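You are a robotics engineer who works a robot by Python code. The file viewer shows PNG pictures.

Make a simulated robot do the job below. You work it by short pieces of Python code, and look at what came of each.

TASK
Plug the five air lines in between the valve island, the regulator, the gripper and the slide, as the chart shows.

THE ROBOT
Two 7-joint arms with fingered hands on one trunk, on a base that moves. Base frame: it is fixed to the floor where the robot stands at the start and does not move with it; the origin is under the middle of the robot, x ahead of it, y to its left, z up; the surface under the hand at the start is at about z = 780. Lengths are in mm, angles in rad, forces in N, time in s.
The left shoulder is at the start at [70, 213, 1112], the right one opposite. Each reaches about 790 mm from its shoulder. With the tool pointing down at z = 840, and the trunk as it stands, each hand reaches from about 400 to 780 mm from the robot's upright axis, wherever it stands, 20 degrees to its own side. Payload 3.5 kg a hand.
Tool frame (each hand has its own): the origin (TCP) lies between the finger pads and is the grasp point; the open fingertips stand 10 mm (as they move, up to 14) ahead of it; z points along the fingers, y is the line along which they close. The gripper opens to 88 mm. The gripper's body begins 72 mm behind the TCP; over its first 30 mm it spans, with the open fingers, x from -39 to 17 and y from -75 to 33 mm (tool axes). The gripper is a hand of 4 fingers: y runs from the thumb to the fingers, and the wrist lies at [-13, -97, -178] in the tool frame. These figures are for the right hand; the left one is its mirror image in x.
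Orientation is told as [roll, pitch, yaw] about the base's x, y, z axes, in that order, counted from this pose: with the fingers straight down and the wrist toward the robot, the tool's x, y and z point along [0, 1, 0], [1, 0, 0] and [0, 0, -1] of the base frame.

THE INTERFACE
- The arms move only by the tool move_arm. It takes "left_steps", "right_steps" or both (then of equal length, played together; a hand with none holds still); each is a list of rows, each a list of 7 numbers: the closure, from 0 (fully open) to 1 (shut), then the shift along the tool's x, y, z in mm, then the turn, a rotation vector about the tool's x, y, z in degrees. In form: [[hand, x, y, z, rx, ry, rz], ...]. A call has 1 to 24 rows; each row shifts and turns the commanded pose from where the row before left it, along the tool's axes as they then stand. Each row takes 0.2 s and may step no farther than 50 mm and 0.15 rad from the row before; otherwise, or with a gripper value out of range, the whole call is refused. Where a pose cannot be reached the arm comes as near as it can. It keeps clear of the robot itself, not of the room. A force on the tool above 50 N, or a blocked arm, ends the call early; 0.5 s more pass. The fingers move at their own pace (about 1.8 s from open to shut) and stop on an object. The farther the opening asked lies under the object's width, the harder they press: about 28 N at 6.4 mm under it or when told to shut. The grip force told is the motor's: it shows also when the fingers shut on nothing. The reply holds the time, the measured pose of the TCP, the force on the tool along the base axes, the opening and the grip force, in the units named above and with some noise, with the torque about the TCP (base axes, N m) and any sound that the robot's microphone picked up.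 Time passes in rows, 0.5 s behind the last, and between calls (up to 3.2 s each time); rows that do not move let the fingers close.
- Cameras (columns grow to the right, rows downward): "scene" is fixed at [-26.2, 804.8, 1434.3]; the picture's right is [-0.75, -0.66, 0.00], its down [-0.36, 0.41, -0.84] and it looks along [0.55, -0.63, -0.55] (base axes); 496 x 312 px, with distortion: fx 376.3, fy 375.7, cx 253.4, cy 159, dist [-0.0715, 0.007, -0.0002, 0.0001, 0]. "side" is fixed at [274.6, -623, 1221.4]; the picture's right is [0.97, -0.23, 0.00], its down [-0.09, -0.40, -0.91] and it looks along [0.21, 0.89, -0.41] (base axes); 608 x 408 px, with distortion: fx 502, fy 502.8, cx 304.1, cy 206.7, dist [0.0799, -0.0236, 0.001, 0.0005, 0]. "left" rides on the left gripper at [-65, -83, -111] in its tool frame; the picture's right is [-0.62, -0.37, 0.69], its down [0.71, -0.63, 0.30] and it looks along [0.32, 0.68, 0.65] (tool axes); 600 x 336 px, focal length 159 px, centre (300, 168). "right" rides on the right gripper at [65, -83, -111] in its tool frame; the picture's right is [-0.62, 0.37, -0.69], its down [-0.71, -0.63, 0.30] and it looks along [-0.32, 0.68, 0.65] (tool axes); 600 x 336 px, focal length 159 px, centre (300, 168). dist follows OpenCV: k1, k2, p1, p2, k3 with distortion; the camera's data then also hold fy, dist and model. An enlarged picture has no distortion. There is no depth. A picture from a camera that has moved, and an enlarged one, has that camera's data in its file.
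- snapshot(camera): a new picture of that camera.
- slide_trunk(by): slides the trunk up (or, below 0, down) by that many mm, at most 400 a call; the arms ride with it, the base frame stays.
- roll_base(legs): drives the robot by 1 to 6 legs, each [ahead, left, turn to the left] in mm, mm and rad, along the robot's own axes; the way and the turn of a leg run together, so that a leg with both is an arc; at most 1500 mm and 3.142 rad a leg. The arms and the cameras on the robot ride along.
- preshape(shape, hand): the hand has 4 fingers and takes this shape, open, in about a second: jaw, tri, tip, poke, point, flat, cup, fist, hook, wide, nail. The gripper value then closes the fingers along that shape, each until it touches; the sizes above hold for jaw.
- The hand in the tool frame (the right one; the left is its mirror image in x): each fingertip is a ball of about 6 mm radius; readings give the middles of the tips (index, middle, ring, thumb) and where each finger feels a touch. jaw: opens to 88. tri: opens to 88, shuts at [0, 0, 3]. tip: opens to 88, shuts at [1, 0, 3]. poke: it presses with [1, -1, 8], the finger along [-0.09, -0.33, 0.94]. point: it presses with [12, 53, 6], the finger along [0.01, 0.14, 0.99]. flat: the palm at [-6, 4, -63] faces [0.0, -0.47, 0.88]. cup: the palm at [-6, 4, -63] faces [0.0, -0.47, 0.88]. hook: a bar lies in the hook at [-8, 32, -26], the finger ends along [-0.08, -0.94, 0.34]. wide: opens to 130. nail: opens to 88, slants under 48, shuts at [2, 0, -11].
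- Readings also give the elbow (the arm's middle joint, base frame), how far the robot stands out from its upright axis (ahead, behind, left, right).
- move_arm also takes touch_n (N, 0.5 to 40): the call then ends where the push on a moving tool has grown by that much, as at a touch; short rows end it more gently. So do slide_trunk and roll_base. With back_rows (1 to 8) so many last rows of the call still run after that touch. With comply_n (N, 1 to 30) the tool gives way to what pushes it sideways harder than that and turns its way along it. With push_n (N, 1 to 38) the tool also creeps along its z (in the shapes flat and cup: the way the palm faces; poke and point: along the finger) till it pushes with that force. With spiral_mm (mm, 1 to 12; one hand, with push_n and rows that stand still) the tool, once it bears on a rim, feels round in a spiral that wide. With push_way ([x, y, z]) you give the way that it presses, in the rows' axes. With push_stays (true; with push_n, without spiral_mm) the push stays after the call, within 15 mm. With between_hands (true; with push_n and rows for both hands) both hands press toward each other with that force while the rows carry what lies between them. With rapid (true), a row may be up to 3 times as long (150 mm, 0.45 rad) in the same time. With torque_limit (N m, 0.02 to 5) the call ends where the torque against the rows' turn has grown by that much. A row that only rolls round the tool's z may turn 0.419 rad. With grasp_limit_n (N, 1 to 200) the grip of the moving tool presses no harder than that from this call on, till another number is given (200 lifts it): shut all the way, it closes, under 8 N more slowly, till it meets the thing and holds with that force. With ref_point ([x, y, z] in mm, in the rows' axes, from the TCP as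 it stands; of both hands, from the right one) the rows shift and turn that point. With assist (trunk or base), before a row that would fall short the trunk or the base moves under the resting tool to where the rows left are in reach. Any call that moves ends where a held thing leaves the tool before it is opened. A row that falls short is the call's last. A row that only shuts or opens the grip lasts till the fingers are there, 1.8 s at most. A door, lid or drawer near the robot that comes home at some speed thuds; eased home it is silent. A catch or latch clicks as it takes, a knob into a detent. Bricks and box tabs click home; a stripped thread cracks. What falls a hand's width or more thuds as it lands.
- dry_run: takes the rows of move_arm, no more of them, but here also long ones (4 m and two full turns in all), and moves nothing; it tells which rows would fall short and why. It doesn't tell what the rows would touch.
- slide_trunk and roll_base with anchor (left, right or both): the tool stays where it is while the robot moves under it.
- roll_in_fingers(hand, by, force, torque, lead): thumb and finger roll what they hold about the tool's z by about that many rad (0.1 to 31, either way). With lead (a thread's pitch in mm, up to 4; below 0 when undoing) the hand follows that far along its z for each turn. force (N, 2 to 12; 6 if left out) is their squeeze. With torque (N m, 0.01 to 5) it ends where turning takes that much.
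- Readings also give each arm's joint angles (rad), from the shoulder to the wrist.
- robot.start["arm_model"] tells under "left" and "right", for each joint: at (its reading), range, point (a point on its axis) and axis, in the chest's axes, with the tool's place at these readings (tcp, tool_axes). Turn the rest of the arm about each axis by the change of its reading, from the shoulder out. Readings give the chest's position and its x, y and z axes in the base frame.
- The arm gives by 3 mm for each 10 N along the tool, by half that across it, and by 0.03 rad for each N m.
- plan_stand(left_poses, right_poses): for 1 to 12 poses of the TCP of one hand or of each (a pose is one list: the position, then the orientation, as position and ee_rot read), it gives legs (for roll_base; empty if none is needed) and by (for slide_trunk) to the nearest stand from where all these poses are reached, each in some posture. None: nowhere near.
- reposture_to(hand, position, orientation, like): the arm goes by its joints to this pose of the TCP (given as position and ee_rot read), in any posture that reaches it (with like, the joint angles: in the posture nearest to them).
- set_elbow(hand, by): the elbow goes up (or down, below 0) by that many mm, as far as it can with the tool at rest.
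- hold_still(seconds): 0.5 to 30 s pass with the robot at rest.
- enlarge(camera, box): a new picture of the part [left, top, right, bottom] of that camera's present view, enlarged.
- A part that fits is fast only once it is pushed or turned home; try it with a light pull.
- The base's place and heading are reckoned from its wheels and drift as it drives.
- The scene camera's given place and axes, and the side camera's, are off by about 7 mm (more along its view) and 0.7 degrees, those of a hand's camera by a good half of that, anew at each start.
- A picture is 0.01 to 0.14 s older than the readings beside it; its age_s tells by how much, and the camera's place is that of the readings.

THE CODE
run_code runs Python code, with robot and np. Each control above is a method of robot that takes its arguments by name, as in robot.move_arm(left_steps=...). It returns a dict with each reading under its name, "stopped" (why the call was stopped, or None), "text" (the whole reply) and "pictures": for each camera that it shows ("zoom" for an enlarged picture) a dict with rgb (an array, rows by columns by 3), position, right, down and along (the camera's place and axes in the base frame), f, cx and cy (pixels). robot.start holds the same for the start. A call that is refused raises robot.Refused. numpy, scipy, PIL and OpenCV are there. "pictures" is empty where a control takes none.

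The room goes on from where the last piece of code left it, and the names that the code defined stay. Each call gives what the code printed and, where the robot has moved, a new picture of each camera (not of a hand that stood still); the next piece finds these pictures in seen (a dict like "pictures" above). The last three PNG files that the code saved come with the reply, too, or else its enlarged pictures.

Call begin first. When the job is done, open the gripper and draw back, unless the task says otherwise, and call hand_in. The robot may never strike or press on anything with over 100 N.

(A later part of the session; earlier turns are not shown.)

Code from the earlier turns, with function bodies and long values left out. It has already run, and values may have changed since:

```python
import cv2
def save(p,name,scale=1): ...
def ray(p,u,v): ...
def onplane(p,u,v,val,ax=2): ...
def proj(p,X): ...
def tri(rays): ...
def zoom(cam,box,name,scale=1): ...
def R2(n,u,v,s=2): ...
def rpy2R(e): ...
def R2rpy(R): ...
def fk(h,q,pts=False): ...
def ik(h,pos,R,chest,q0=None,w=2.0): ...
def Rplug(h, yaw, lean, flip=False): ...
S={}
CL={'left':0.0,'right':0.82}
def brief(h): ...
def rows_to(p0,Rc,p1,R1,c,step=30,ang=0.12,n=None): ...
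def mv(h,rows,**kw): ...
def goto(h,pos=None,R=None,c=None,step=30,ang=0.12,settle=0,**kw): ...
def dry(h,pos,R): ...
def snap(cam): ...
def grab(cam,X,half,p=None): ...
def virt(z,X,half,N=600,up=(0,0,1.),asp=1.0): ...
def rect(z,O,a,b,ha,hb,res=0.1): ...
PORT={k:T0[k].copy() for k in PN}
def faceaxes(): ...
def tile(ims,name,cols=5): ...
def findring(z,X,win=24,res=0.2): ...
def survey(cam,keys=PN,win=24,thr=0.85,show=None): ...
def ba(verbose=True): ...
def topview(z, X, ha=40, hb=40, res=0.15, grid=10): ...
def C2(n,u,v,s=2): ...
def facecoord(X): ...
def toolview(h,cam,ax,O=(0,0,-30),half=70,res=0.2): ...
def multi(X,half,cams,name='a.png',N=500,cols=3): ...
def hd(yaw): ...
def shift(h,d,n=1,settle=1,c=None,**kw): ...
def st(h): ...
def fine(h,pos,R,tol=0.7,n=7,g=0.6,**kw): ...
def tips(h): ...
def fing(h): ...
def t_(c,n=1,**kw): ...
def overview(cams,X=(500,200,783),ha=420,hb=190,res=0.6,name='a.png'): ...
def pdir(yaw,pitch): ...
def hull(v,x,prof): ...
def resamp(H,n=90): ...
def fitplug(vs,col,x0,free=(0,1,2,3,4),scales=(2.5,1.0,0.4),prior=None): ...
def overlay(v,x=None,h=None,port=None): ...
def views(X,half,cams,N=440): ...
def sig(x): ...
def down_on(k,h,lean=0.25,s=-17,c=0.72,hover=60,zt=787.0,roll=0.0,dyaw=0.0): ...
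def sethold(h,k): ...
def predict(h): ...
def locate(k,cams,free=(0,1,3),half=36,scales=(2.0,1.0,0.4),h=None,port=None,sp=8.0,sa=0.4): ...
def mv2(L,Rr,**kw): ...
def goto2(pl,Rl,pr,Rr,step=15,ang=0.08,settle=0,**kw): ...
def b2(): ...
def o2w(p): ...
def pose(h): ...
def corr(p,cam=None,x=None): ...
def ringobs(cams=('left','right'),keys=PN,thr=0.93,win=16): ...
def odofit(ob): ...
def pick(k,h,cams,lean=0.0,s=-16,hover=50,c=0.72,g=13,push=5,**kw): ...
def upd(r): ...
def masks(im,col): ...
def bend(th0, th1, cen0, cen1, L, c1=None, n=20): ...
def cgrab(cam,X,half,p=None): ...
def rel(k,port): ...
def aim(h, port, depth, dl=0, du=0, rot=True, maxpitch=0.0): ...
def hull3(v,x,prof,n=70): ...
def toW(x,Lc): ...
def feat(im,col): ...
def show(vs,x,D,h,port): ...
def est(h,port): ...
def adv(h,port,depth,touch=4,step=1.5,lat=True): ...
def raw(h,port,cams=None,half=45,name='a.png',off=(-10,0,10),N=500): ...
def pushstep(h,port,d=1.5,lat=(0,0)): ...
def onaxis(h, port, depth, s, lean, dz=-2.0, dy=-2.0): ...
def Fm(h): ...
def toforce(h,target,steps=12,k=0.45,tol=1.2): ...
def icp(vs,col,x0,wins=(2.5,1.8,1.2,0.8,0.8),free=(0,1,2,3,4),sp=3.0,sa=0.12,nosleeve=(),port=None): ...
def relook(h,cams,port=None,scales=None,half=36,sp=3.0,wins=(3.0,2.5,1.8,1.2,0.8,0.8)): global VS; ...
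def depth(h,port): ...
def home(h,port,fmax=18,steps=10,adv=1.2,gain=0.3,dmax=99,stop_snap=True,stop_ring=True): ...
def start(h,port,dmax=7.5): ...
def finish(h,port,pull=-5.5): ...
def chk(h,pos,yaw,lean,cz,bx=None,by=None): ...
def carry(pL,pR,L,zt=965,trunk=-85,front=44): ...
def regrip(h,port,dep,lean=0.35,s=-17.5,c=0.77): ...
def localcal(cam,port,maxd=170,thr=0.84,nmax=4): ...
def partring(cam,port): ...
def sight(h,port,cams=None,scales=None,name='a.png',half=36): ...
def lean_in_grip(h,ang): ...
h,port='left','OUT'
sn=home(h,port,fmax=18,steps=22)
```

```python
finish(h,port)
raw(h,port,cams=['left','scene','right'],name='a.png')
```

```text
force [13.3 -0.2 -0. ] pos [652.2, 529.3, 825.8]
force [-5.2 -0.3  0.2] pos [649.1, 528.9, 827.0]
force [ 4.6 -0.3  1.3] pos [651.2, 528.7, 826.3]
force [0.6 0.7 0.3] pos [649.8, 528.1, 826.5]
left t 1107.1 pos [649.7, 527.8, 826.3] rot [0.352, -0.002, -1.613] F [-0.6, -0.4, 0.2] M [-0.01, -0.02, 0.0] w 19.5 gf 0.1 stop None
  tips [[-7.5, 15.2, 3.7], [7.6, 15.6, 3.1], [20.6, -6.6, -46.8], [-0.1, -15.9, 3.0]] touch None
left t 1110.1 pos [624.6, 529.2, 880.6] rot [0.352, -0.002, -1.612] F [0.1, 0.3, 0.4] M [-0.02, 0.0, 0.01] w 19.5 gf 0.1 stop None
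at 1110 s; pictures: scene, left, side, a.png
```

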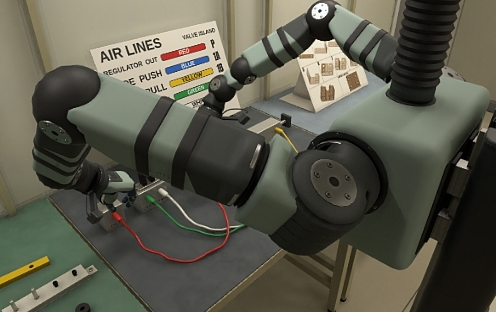

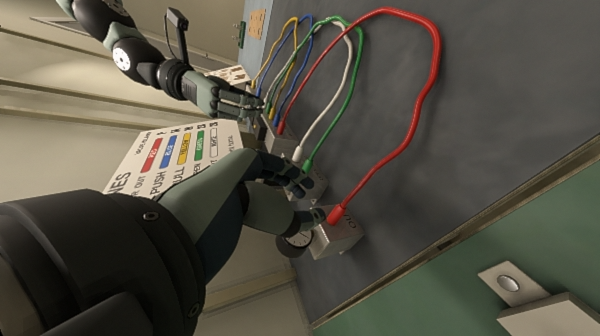

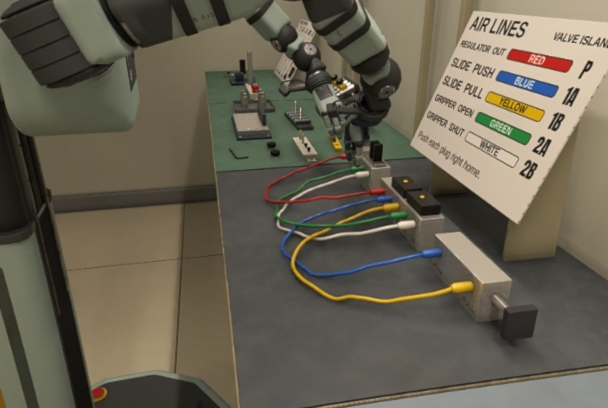

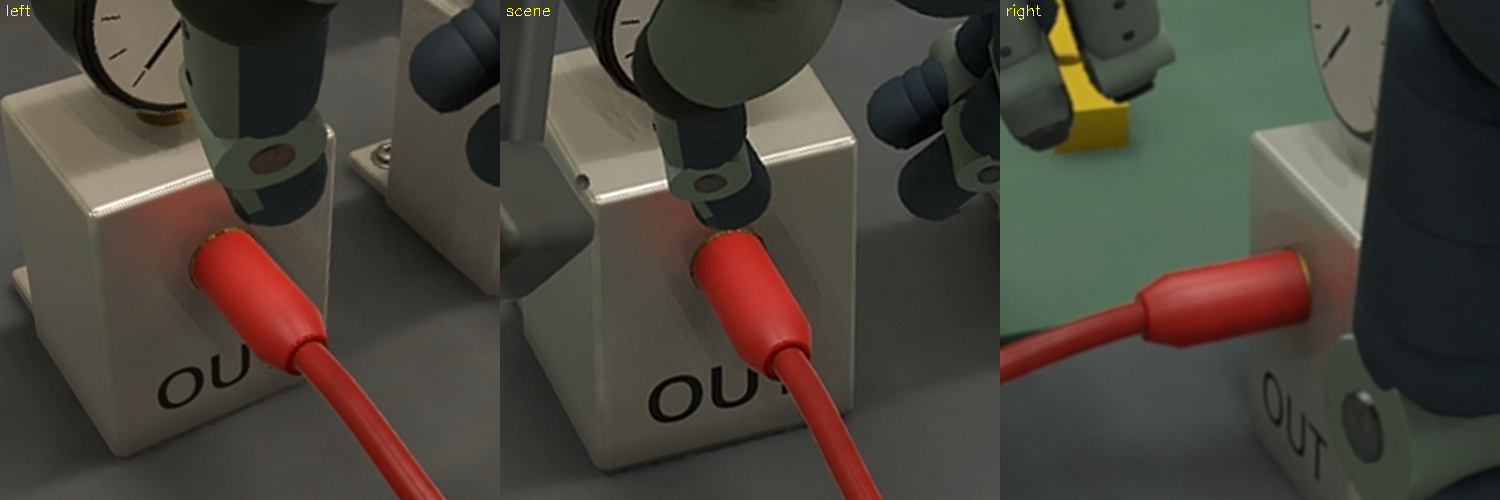

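```python
pl,Rl=pose('left'); pr,Rr=pose('right')
r=goto2(pl+[-50,0,30],Rplug('left',0.1,0.1),pr+[-40,-30,20],Rplug('right',-0.1,0),step=15); b2()
r=upd(robot.slide_trunk(by=85)); print(r['stopped'],S['chest position'])
r=goto2(np.array([480,540,1000.]),Rplug('left',1.2,0),np.array([470,70,1000.]),Rplug('right',-1.2,0),step=20); b2()
mv2([[0,0,0,0,0,0,0]]*8,[[0,0,0,0,0,0,0]]*8); CL['left']=CL['right']=0.0; b2()
ims=[]
for k in ['OUT','OPEN','SHUT','P','1A','1B','2A','2B','PUSH','PULL']:
    z=cgrab('side',PORT[k]+[-12,0,-5],36); v=virt(z,PORT[k]+[-12,0,-5],34,320); im=v['rgb'].copy()
    u,w=proj(v,PORT[k]); cv2.drawMarker(im,(int(u),int(w)),(255,0,255),cv2.MARKER_CROSS,8,1); cv2.putText(im,k,(5,18),0,0.6,(255,255,0),2); ims.append(im)
tile(ims,'a.png',5)
vs=multi([655,230,815],330,['left','right'],'b.png',N=900,cols=2)
save(snap('side'),'c.png',2)
```

```text
left t 1111.5 pos [575.6, 529.0, 909.7] rot [0.1, 0.002, -1.471] F [-0.5, 0.1, -0.1] M [-0.04, -0.05, -0.01] w 19.5 gf 0.0 stop None
right t 1111.5 pos [561.7, 276.1, 916.3] rot [-0.002, 0.0, 1.473] F [-0.2, 0.8, 0.7] M [0.01, 0.01, 0.0] w 21.9 gf 0.2 stop None
None [69.5, 307.1, 1242.3]
left t 1116.6 pos [480.3, 540.0, 1001.8] rot [-0.002, 0.0, -0.372] F [0.3, 0.1, -0.1] M [0.01, 0.0, -0.01] w 19.5 gf 0.1 stop None
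right t 1116.6 pos [468.3, 70.3, 998.3] rot [0.004, 0.0, 0.372] F [0.2, 0.8, 0.3] M [0.04, -0.03, -0.01] w 21.9 gf 0.1 stop None
left t 1123.7 pos [480.4, 540.3, 1001.6] rot [-0.002, 0.0, -0.374] F [-0.4, 0.1, 1.1] M [-0.04, 0.0, 0.05] w 84.9 gf 0.0 stop None
right t 1123.7 pos [468.6, 69.3, 998.8] rot [0.004, 0.0, 0.373] F [0.3, 0.7, -0.1] M [0.02, -0.04, 0.0] w 81.1 gf 0.2 stop None
at 1127 s; pictures: scene, right, left, side, a.png, b.png, c.png
```

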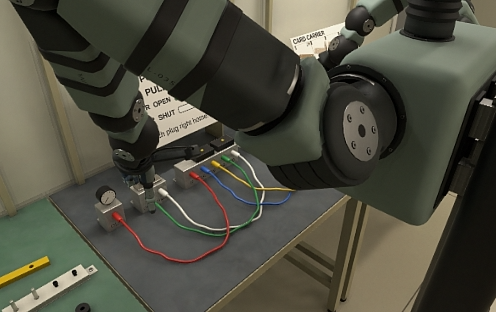

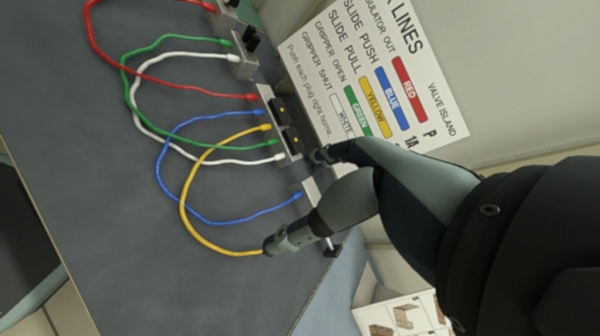

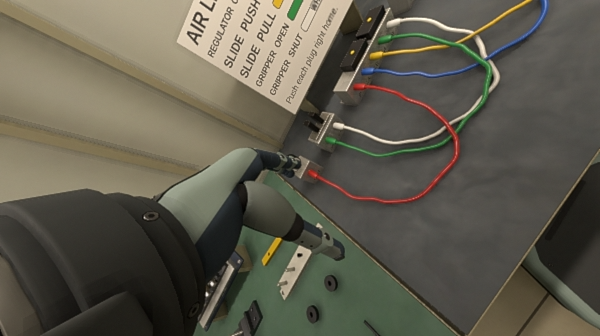

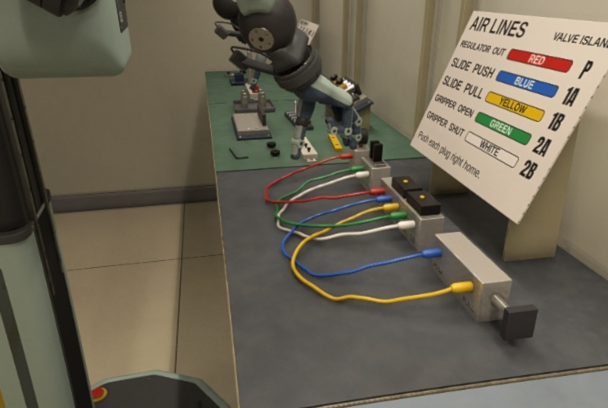

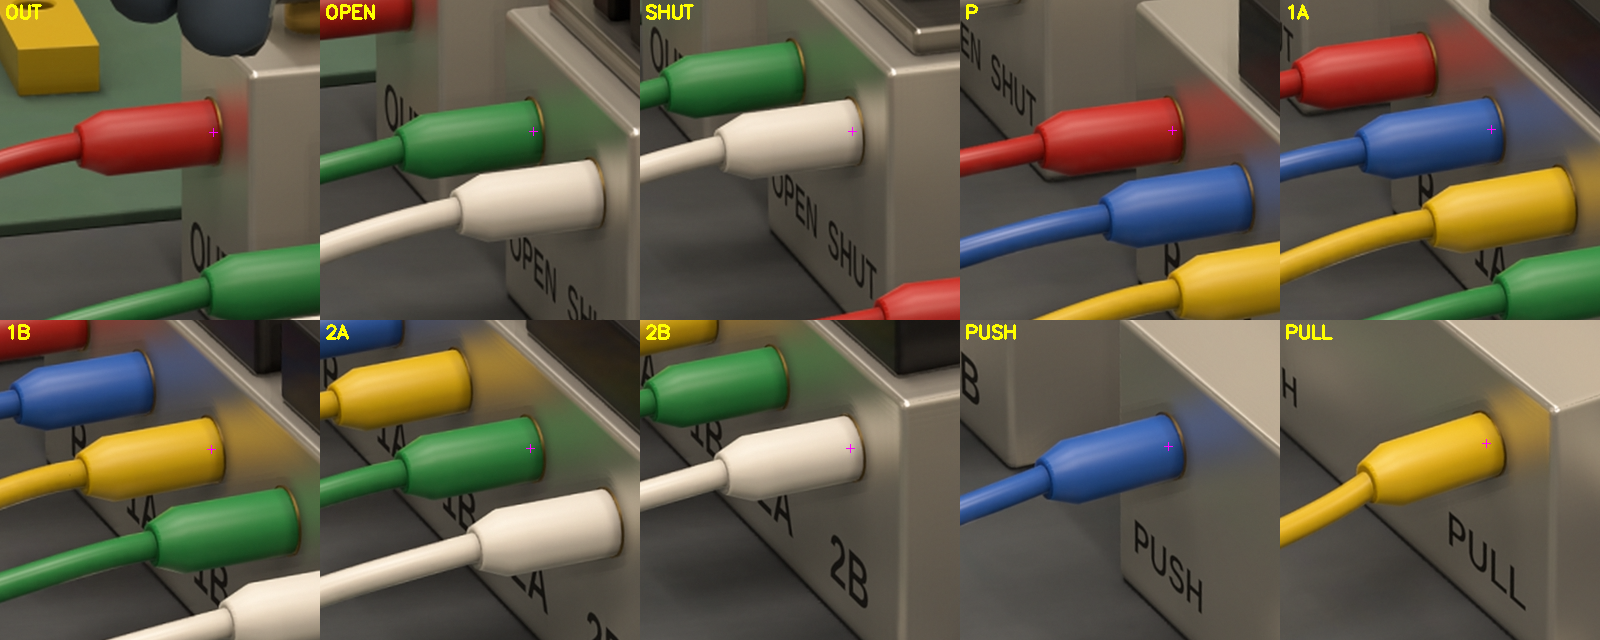

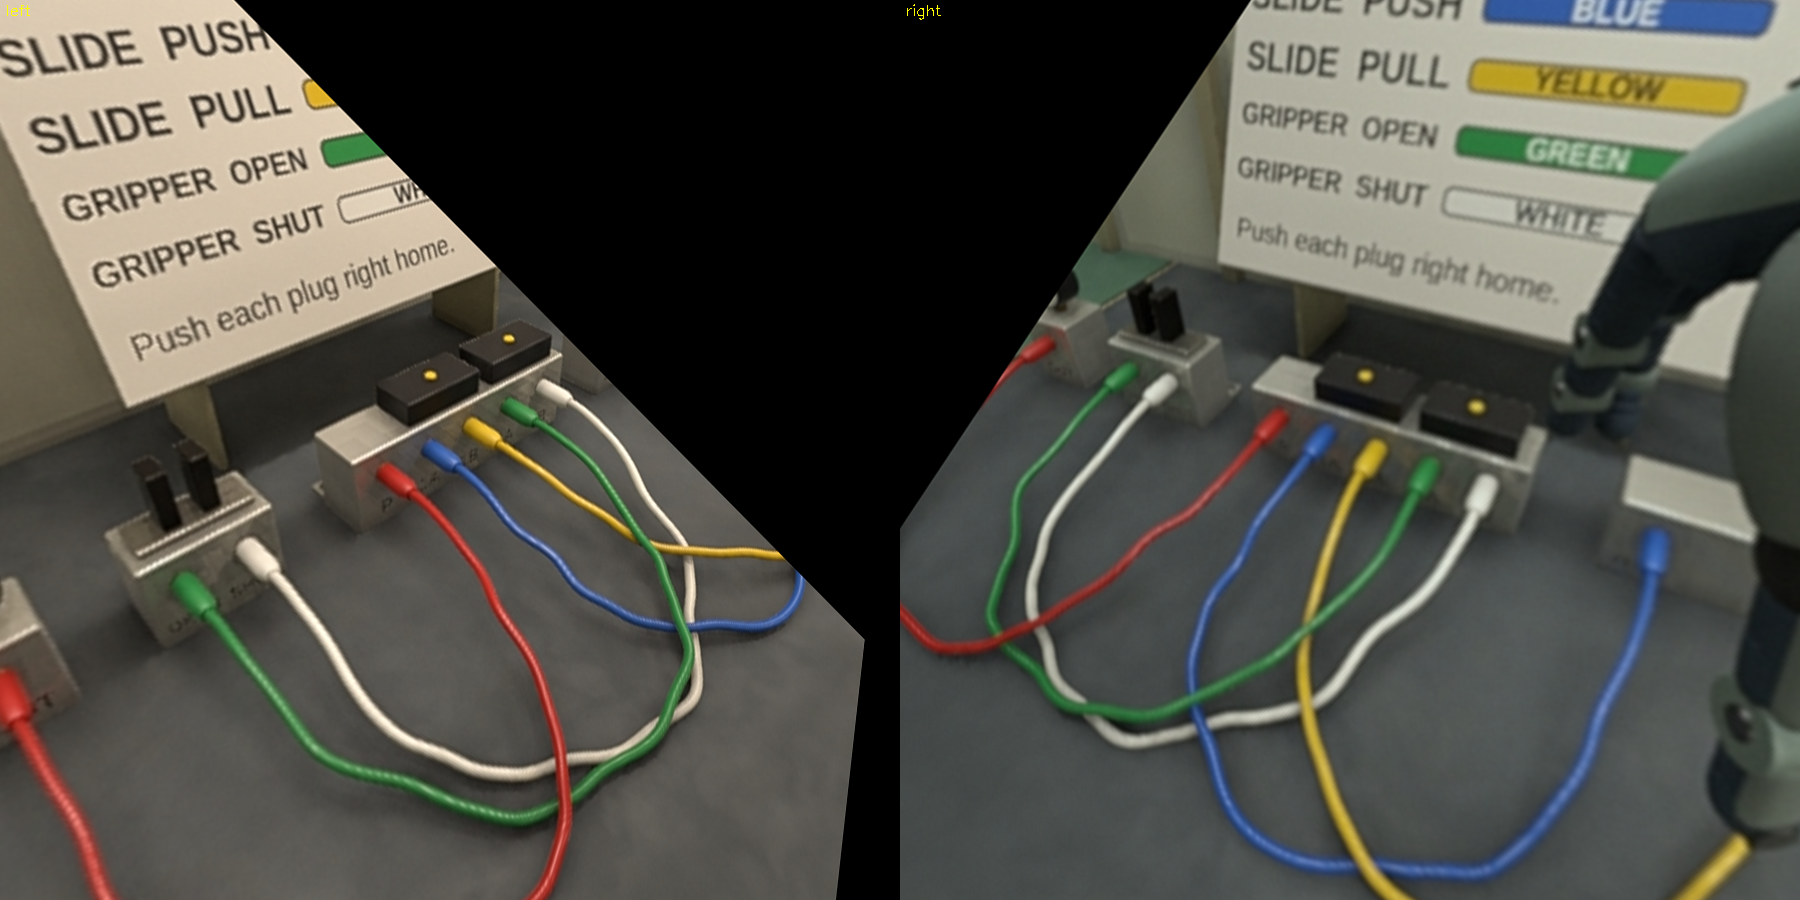

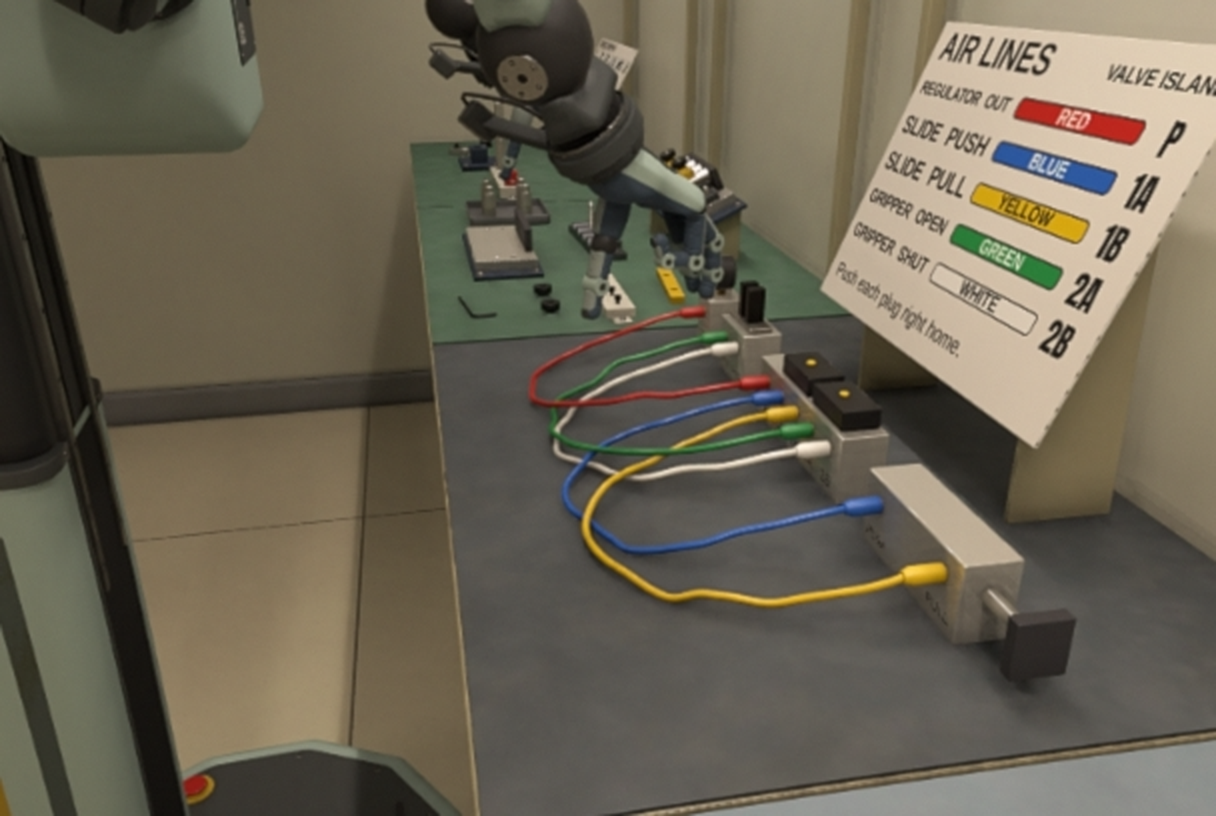

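```python
r=upd(robot.hold_still(seconds=5)); b2()
ims=[]
for cam in ['side','scene']:
    a0=robot.start['pictures'][cam]['rgb']; a1=snap(cam)['rgb']
    d=np.clip(np.abs(cv2.GaussianBlur(a0,(3,3),0).astype(int)-cv2.GaussianBlur(a1,(3,3),0).astype(int))*3,0,255).astype(np.uint8)
    row=np.hstack([a0,a1,d]); row=cv2.resize(row,(1824,int(row.shape[0]*1824/row.shape[1]))); ims.append(row)
from PIL import Image
Image.fromarray(np.vstack(ims)).save('a.png')
```

```text
left t 1134.2 pos [480.4, 540.3, 1001.6] rot [-0.002, 0.0, -0.374] F [-0.7, -0.6, -0.2] M [-0.02, -0.01, 0.02] w 84.9 gf 0.1 stop None
right t 1134.2 pos [468.7, 69.3, 998.8] rot [0.004, 0.0, 0.373] F [0.2, 0.1, 0.5] M [0.01, -0.03, -0.03] w 81.1 gf 0.1 stop None
at 1134 s; pictures: scene, side, a.png
```

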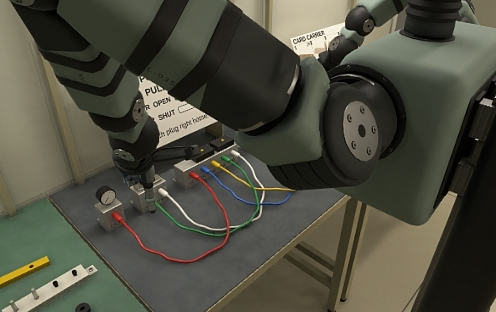

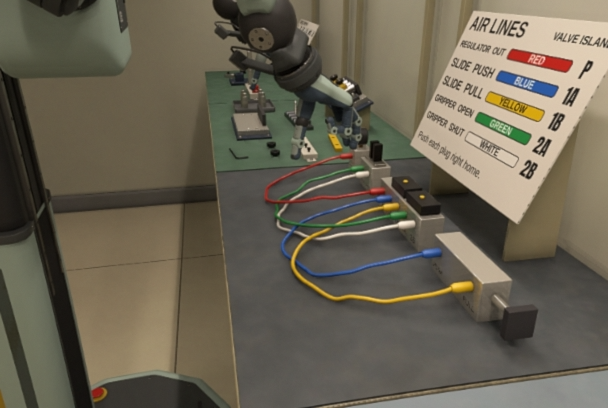

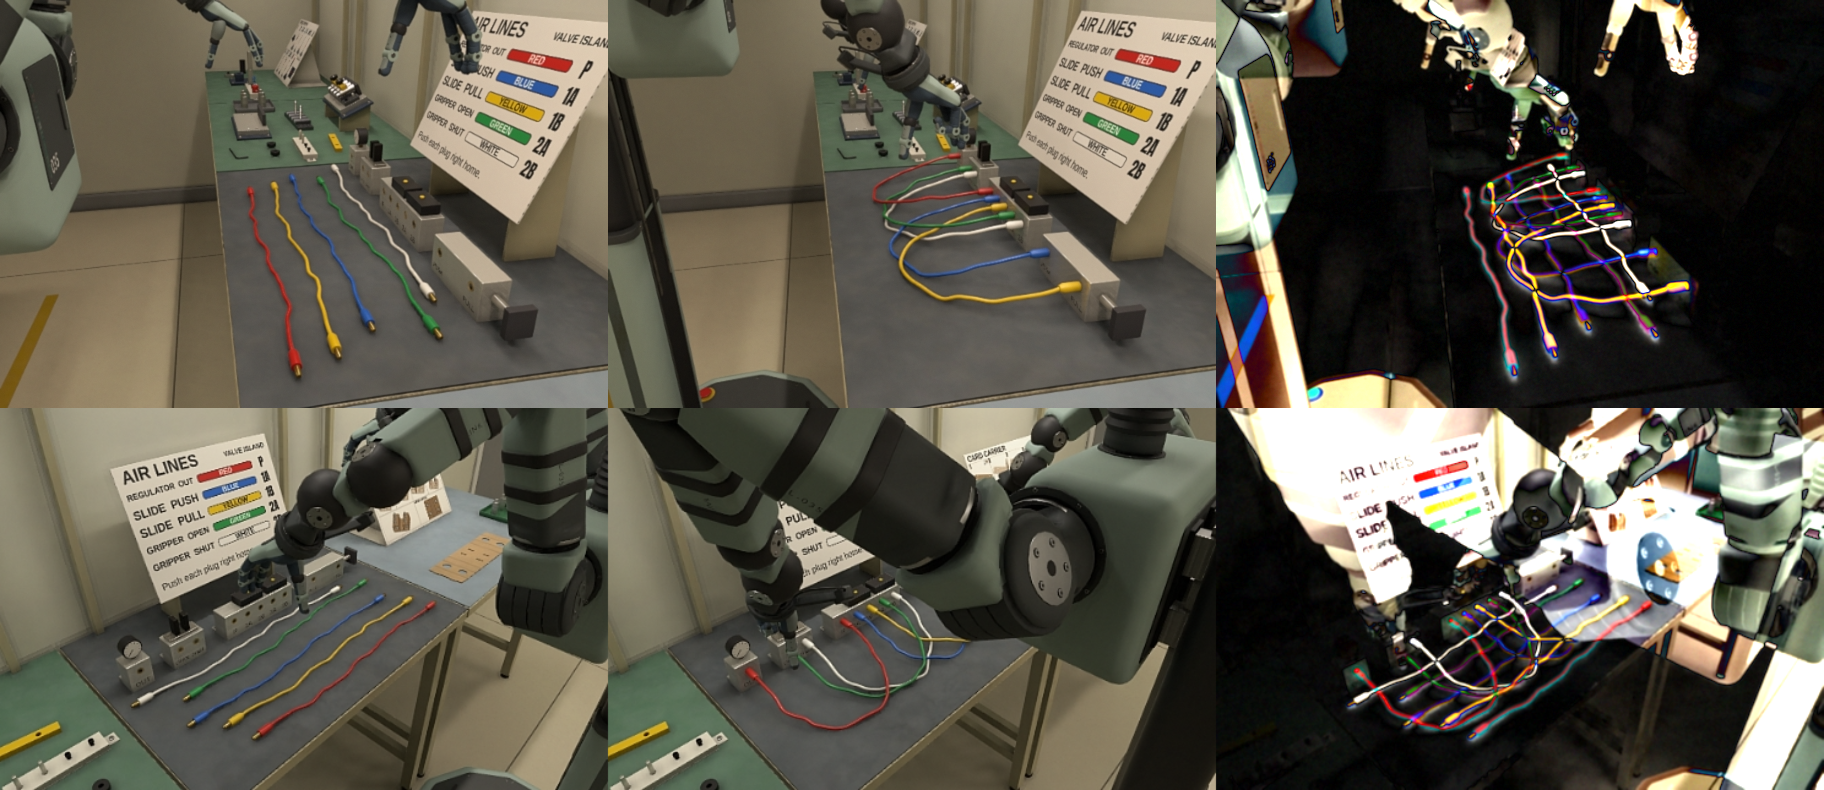

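Request:
hand_in()

```text
Handed in.
```

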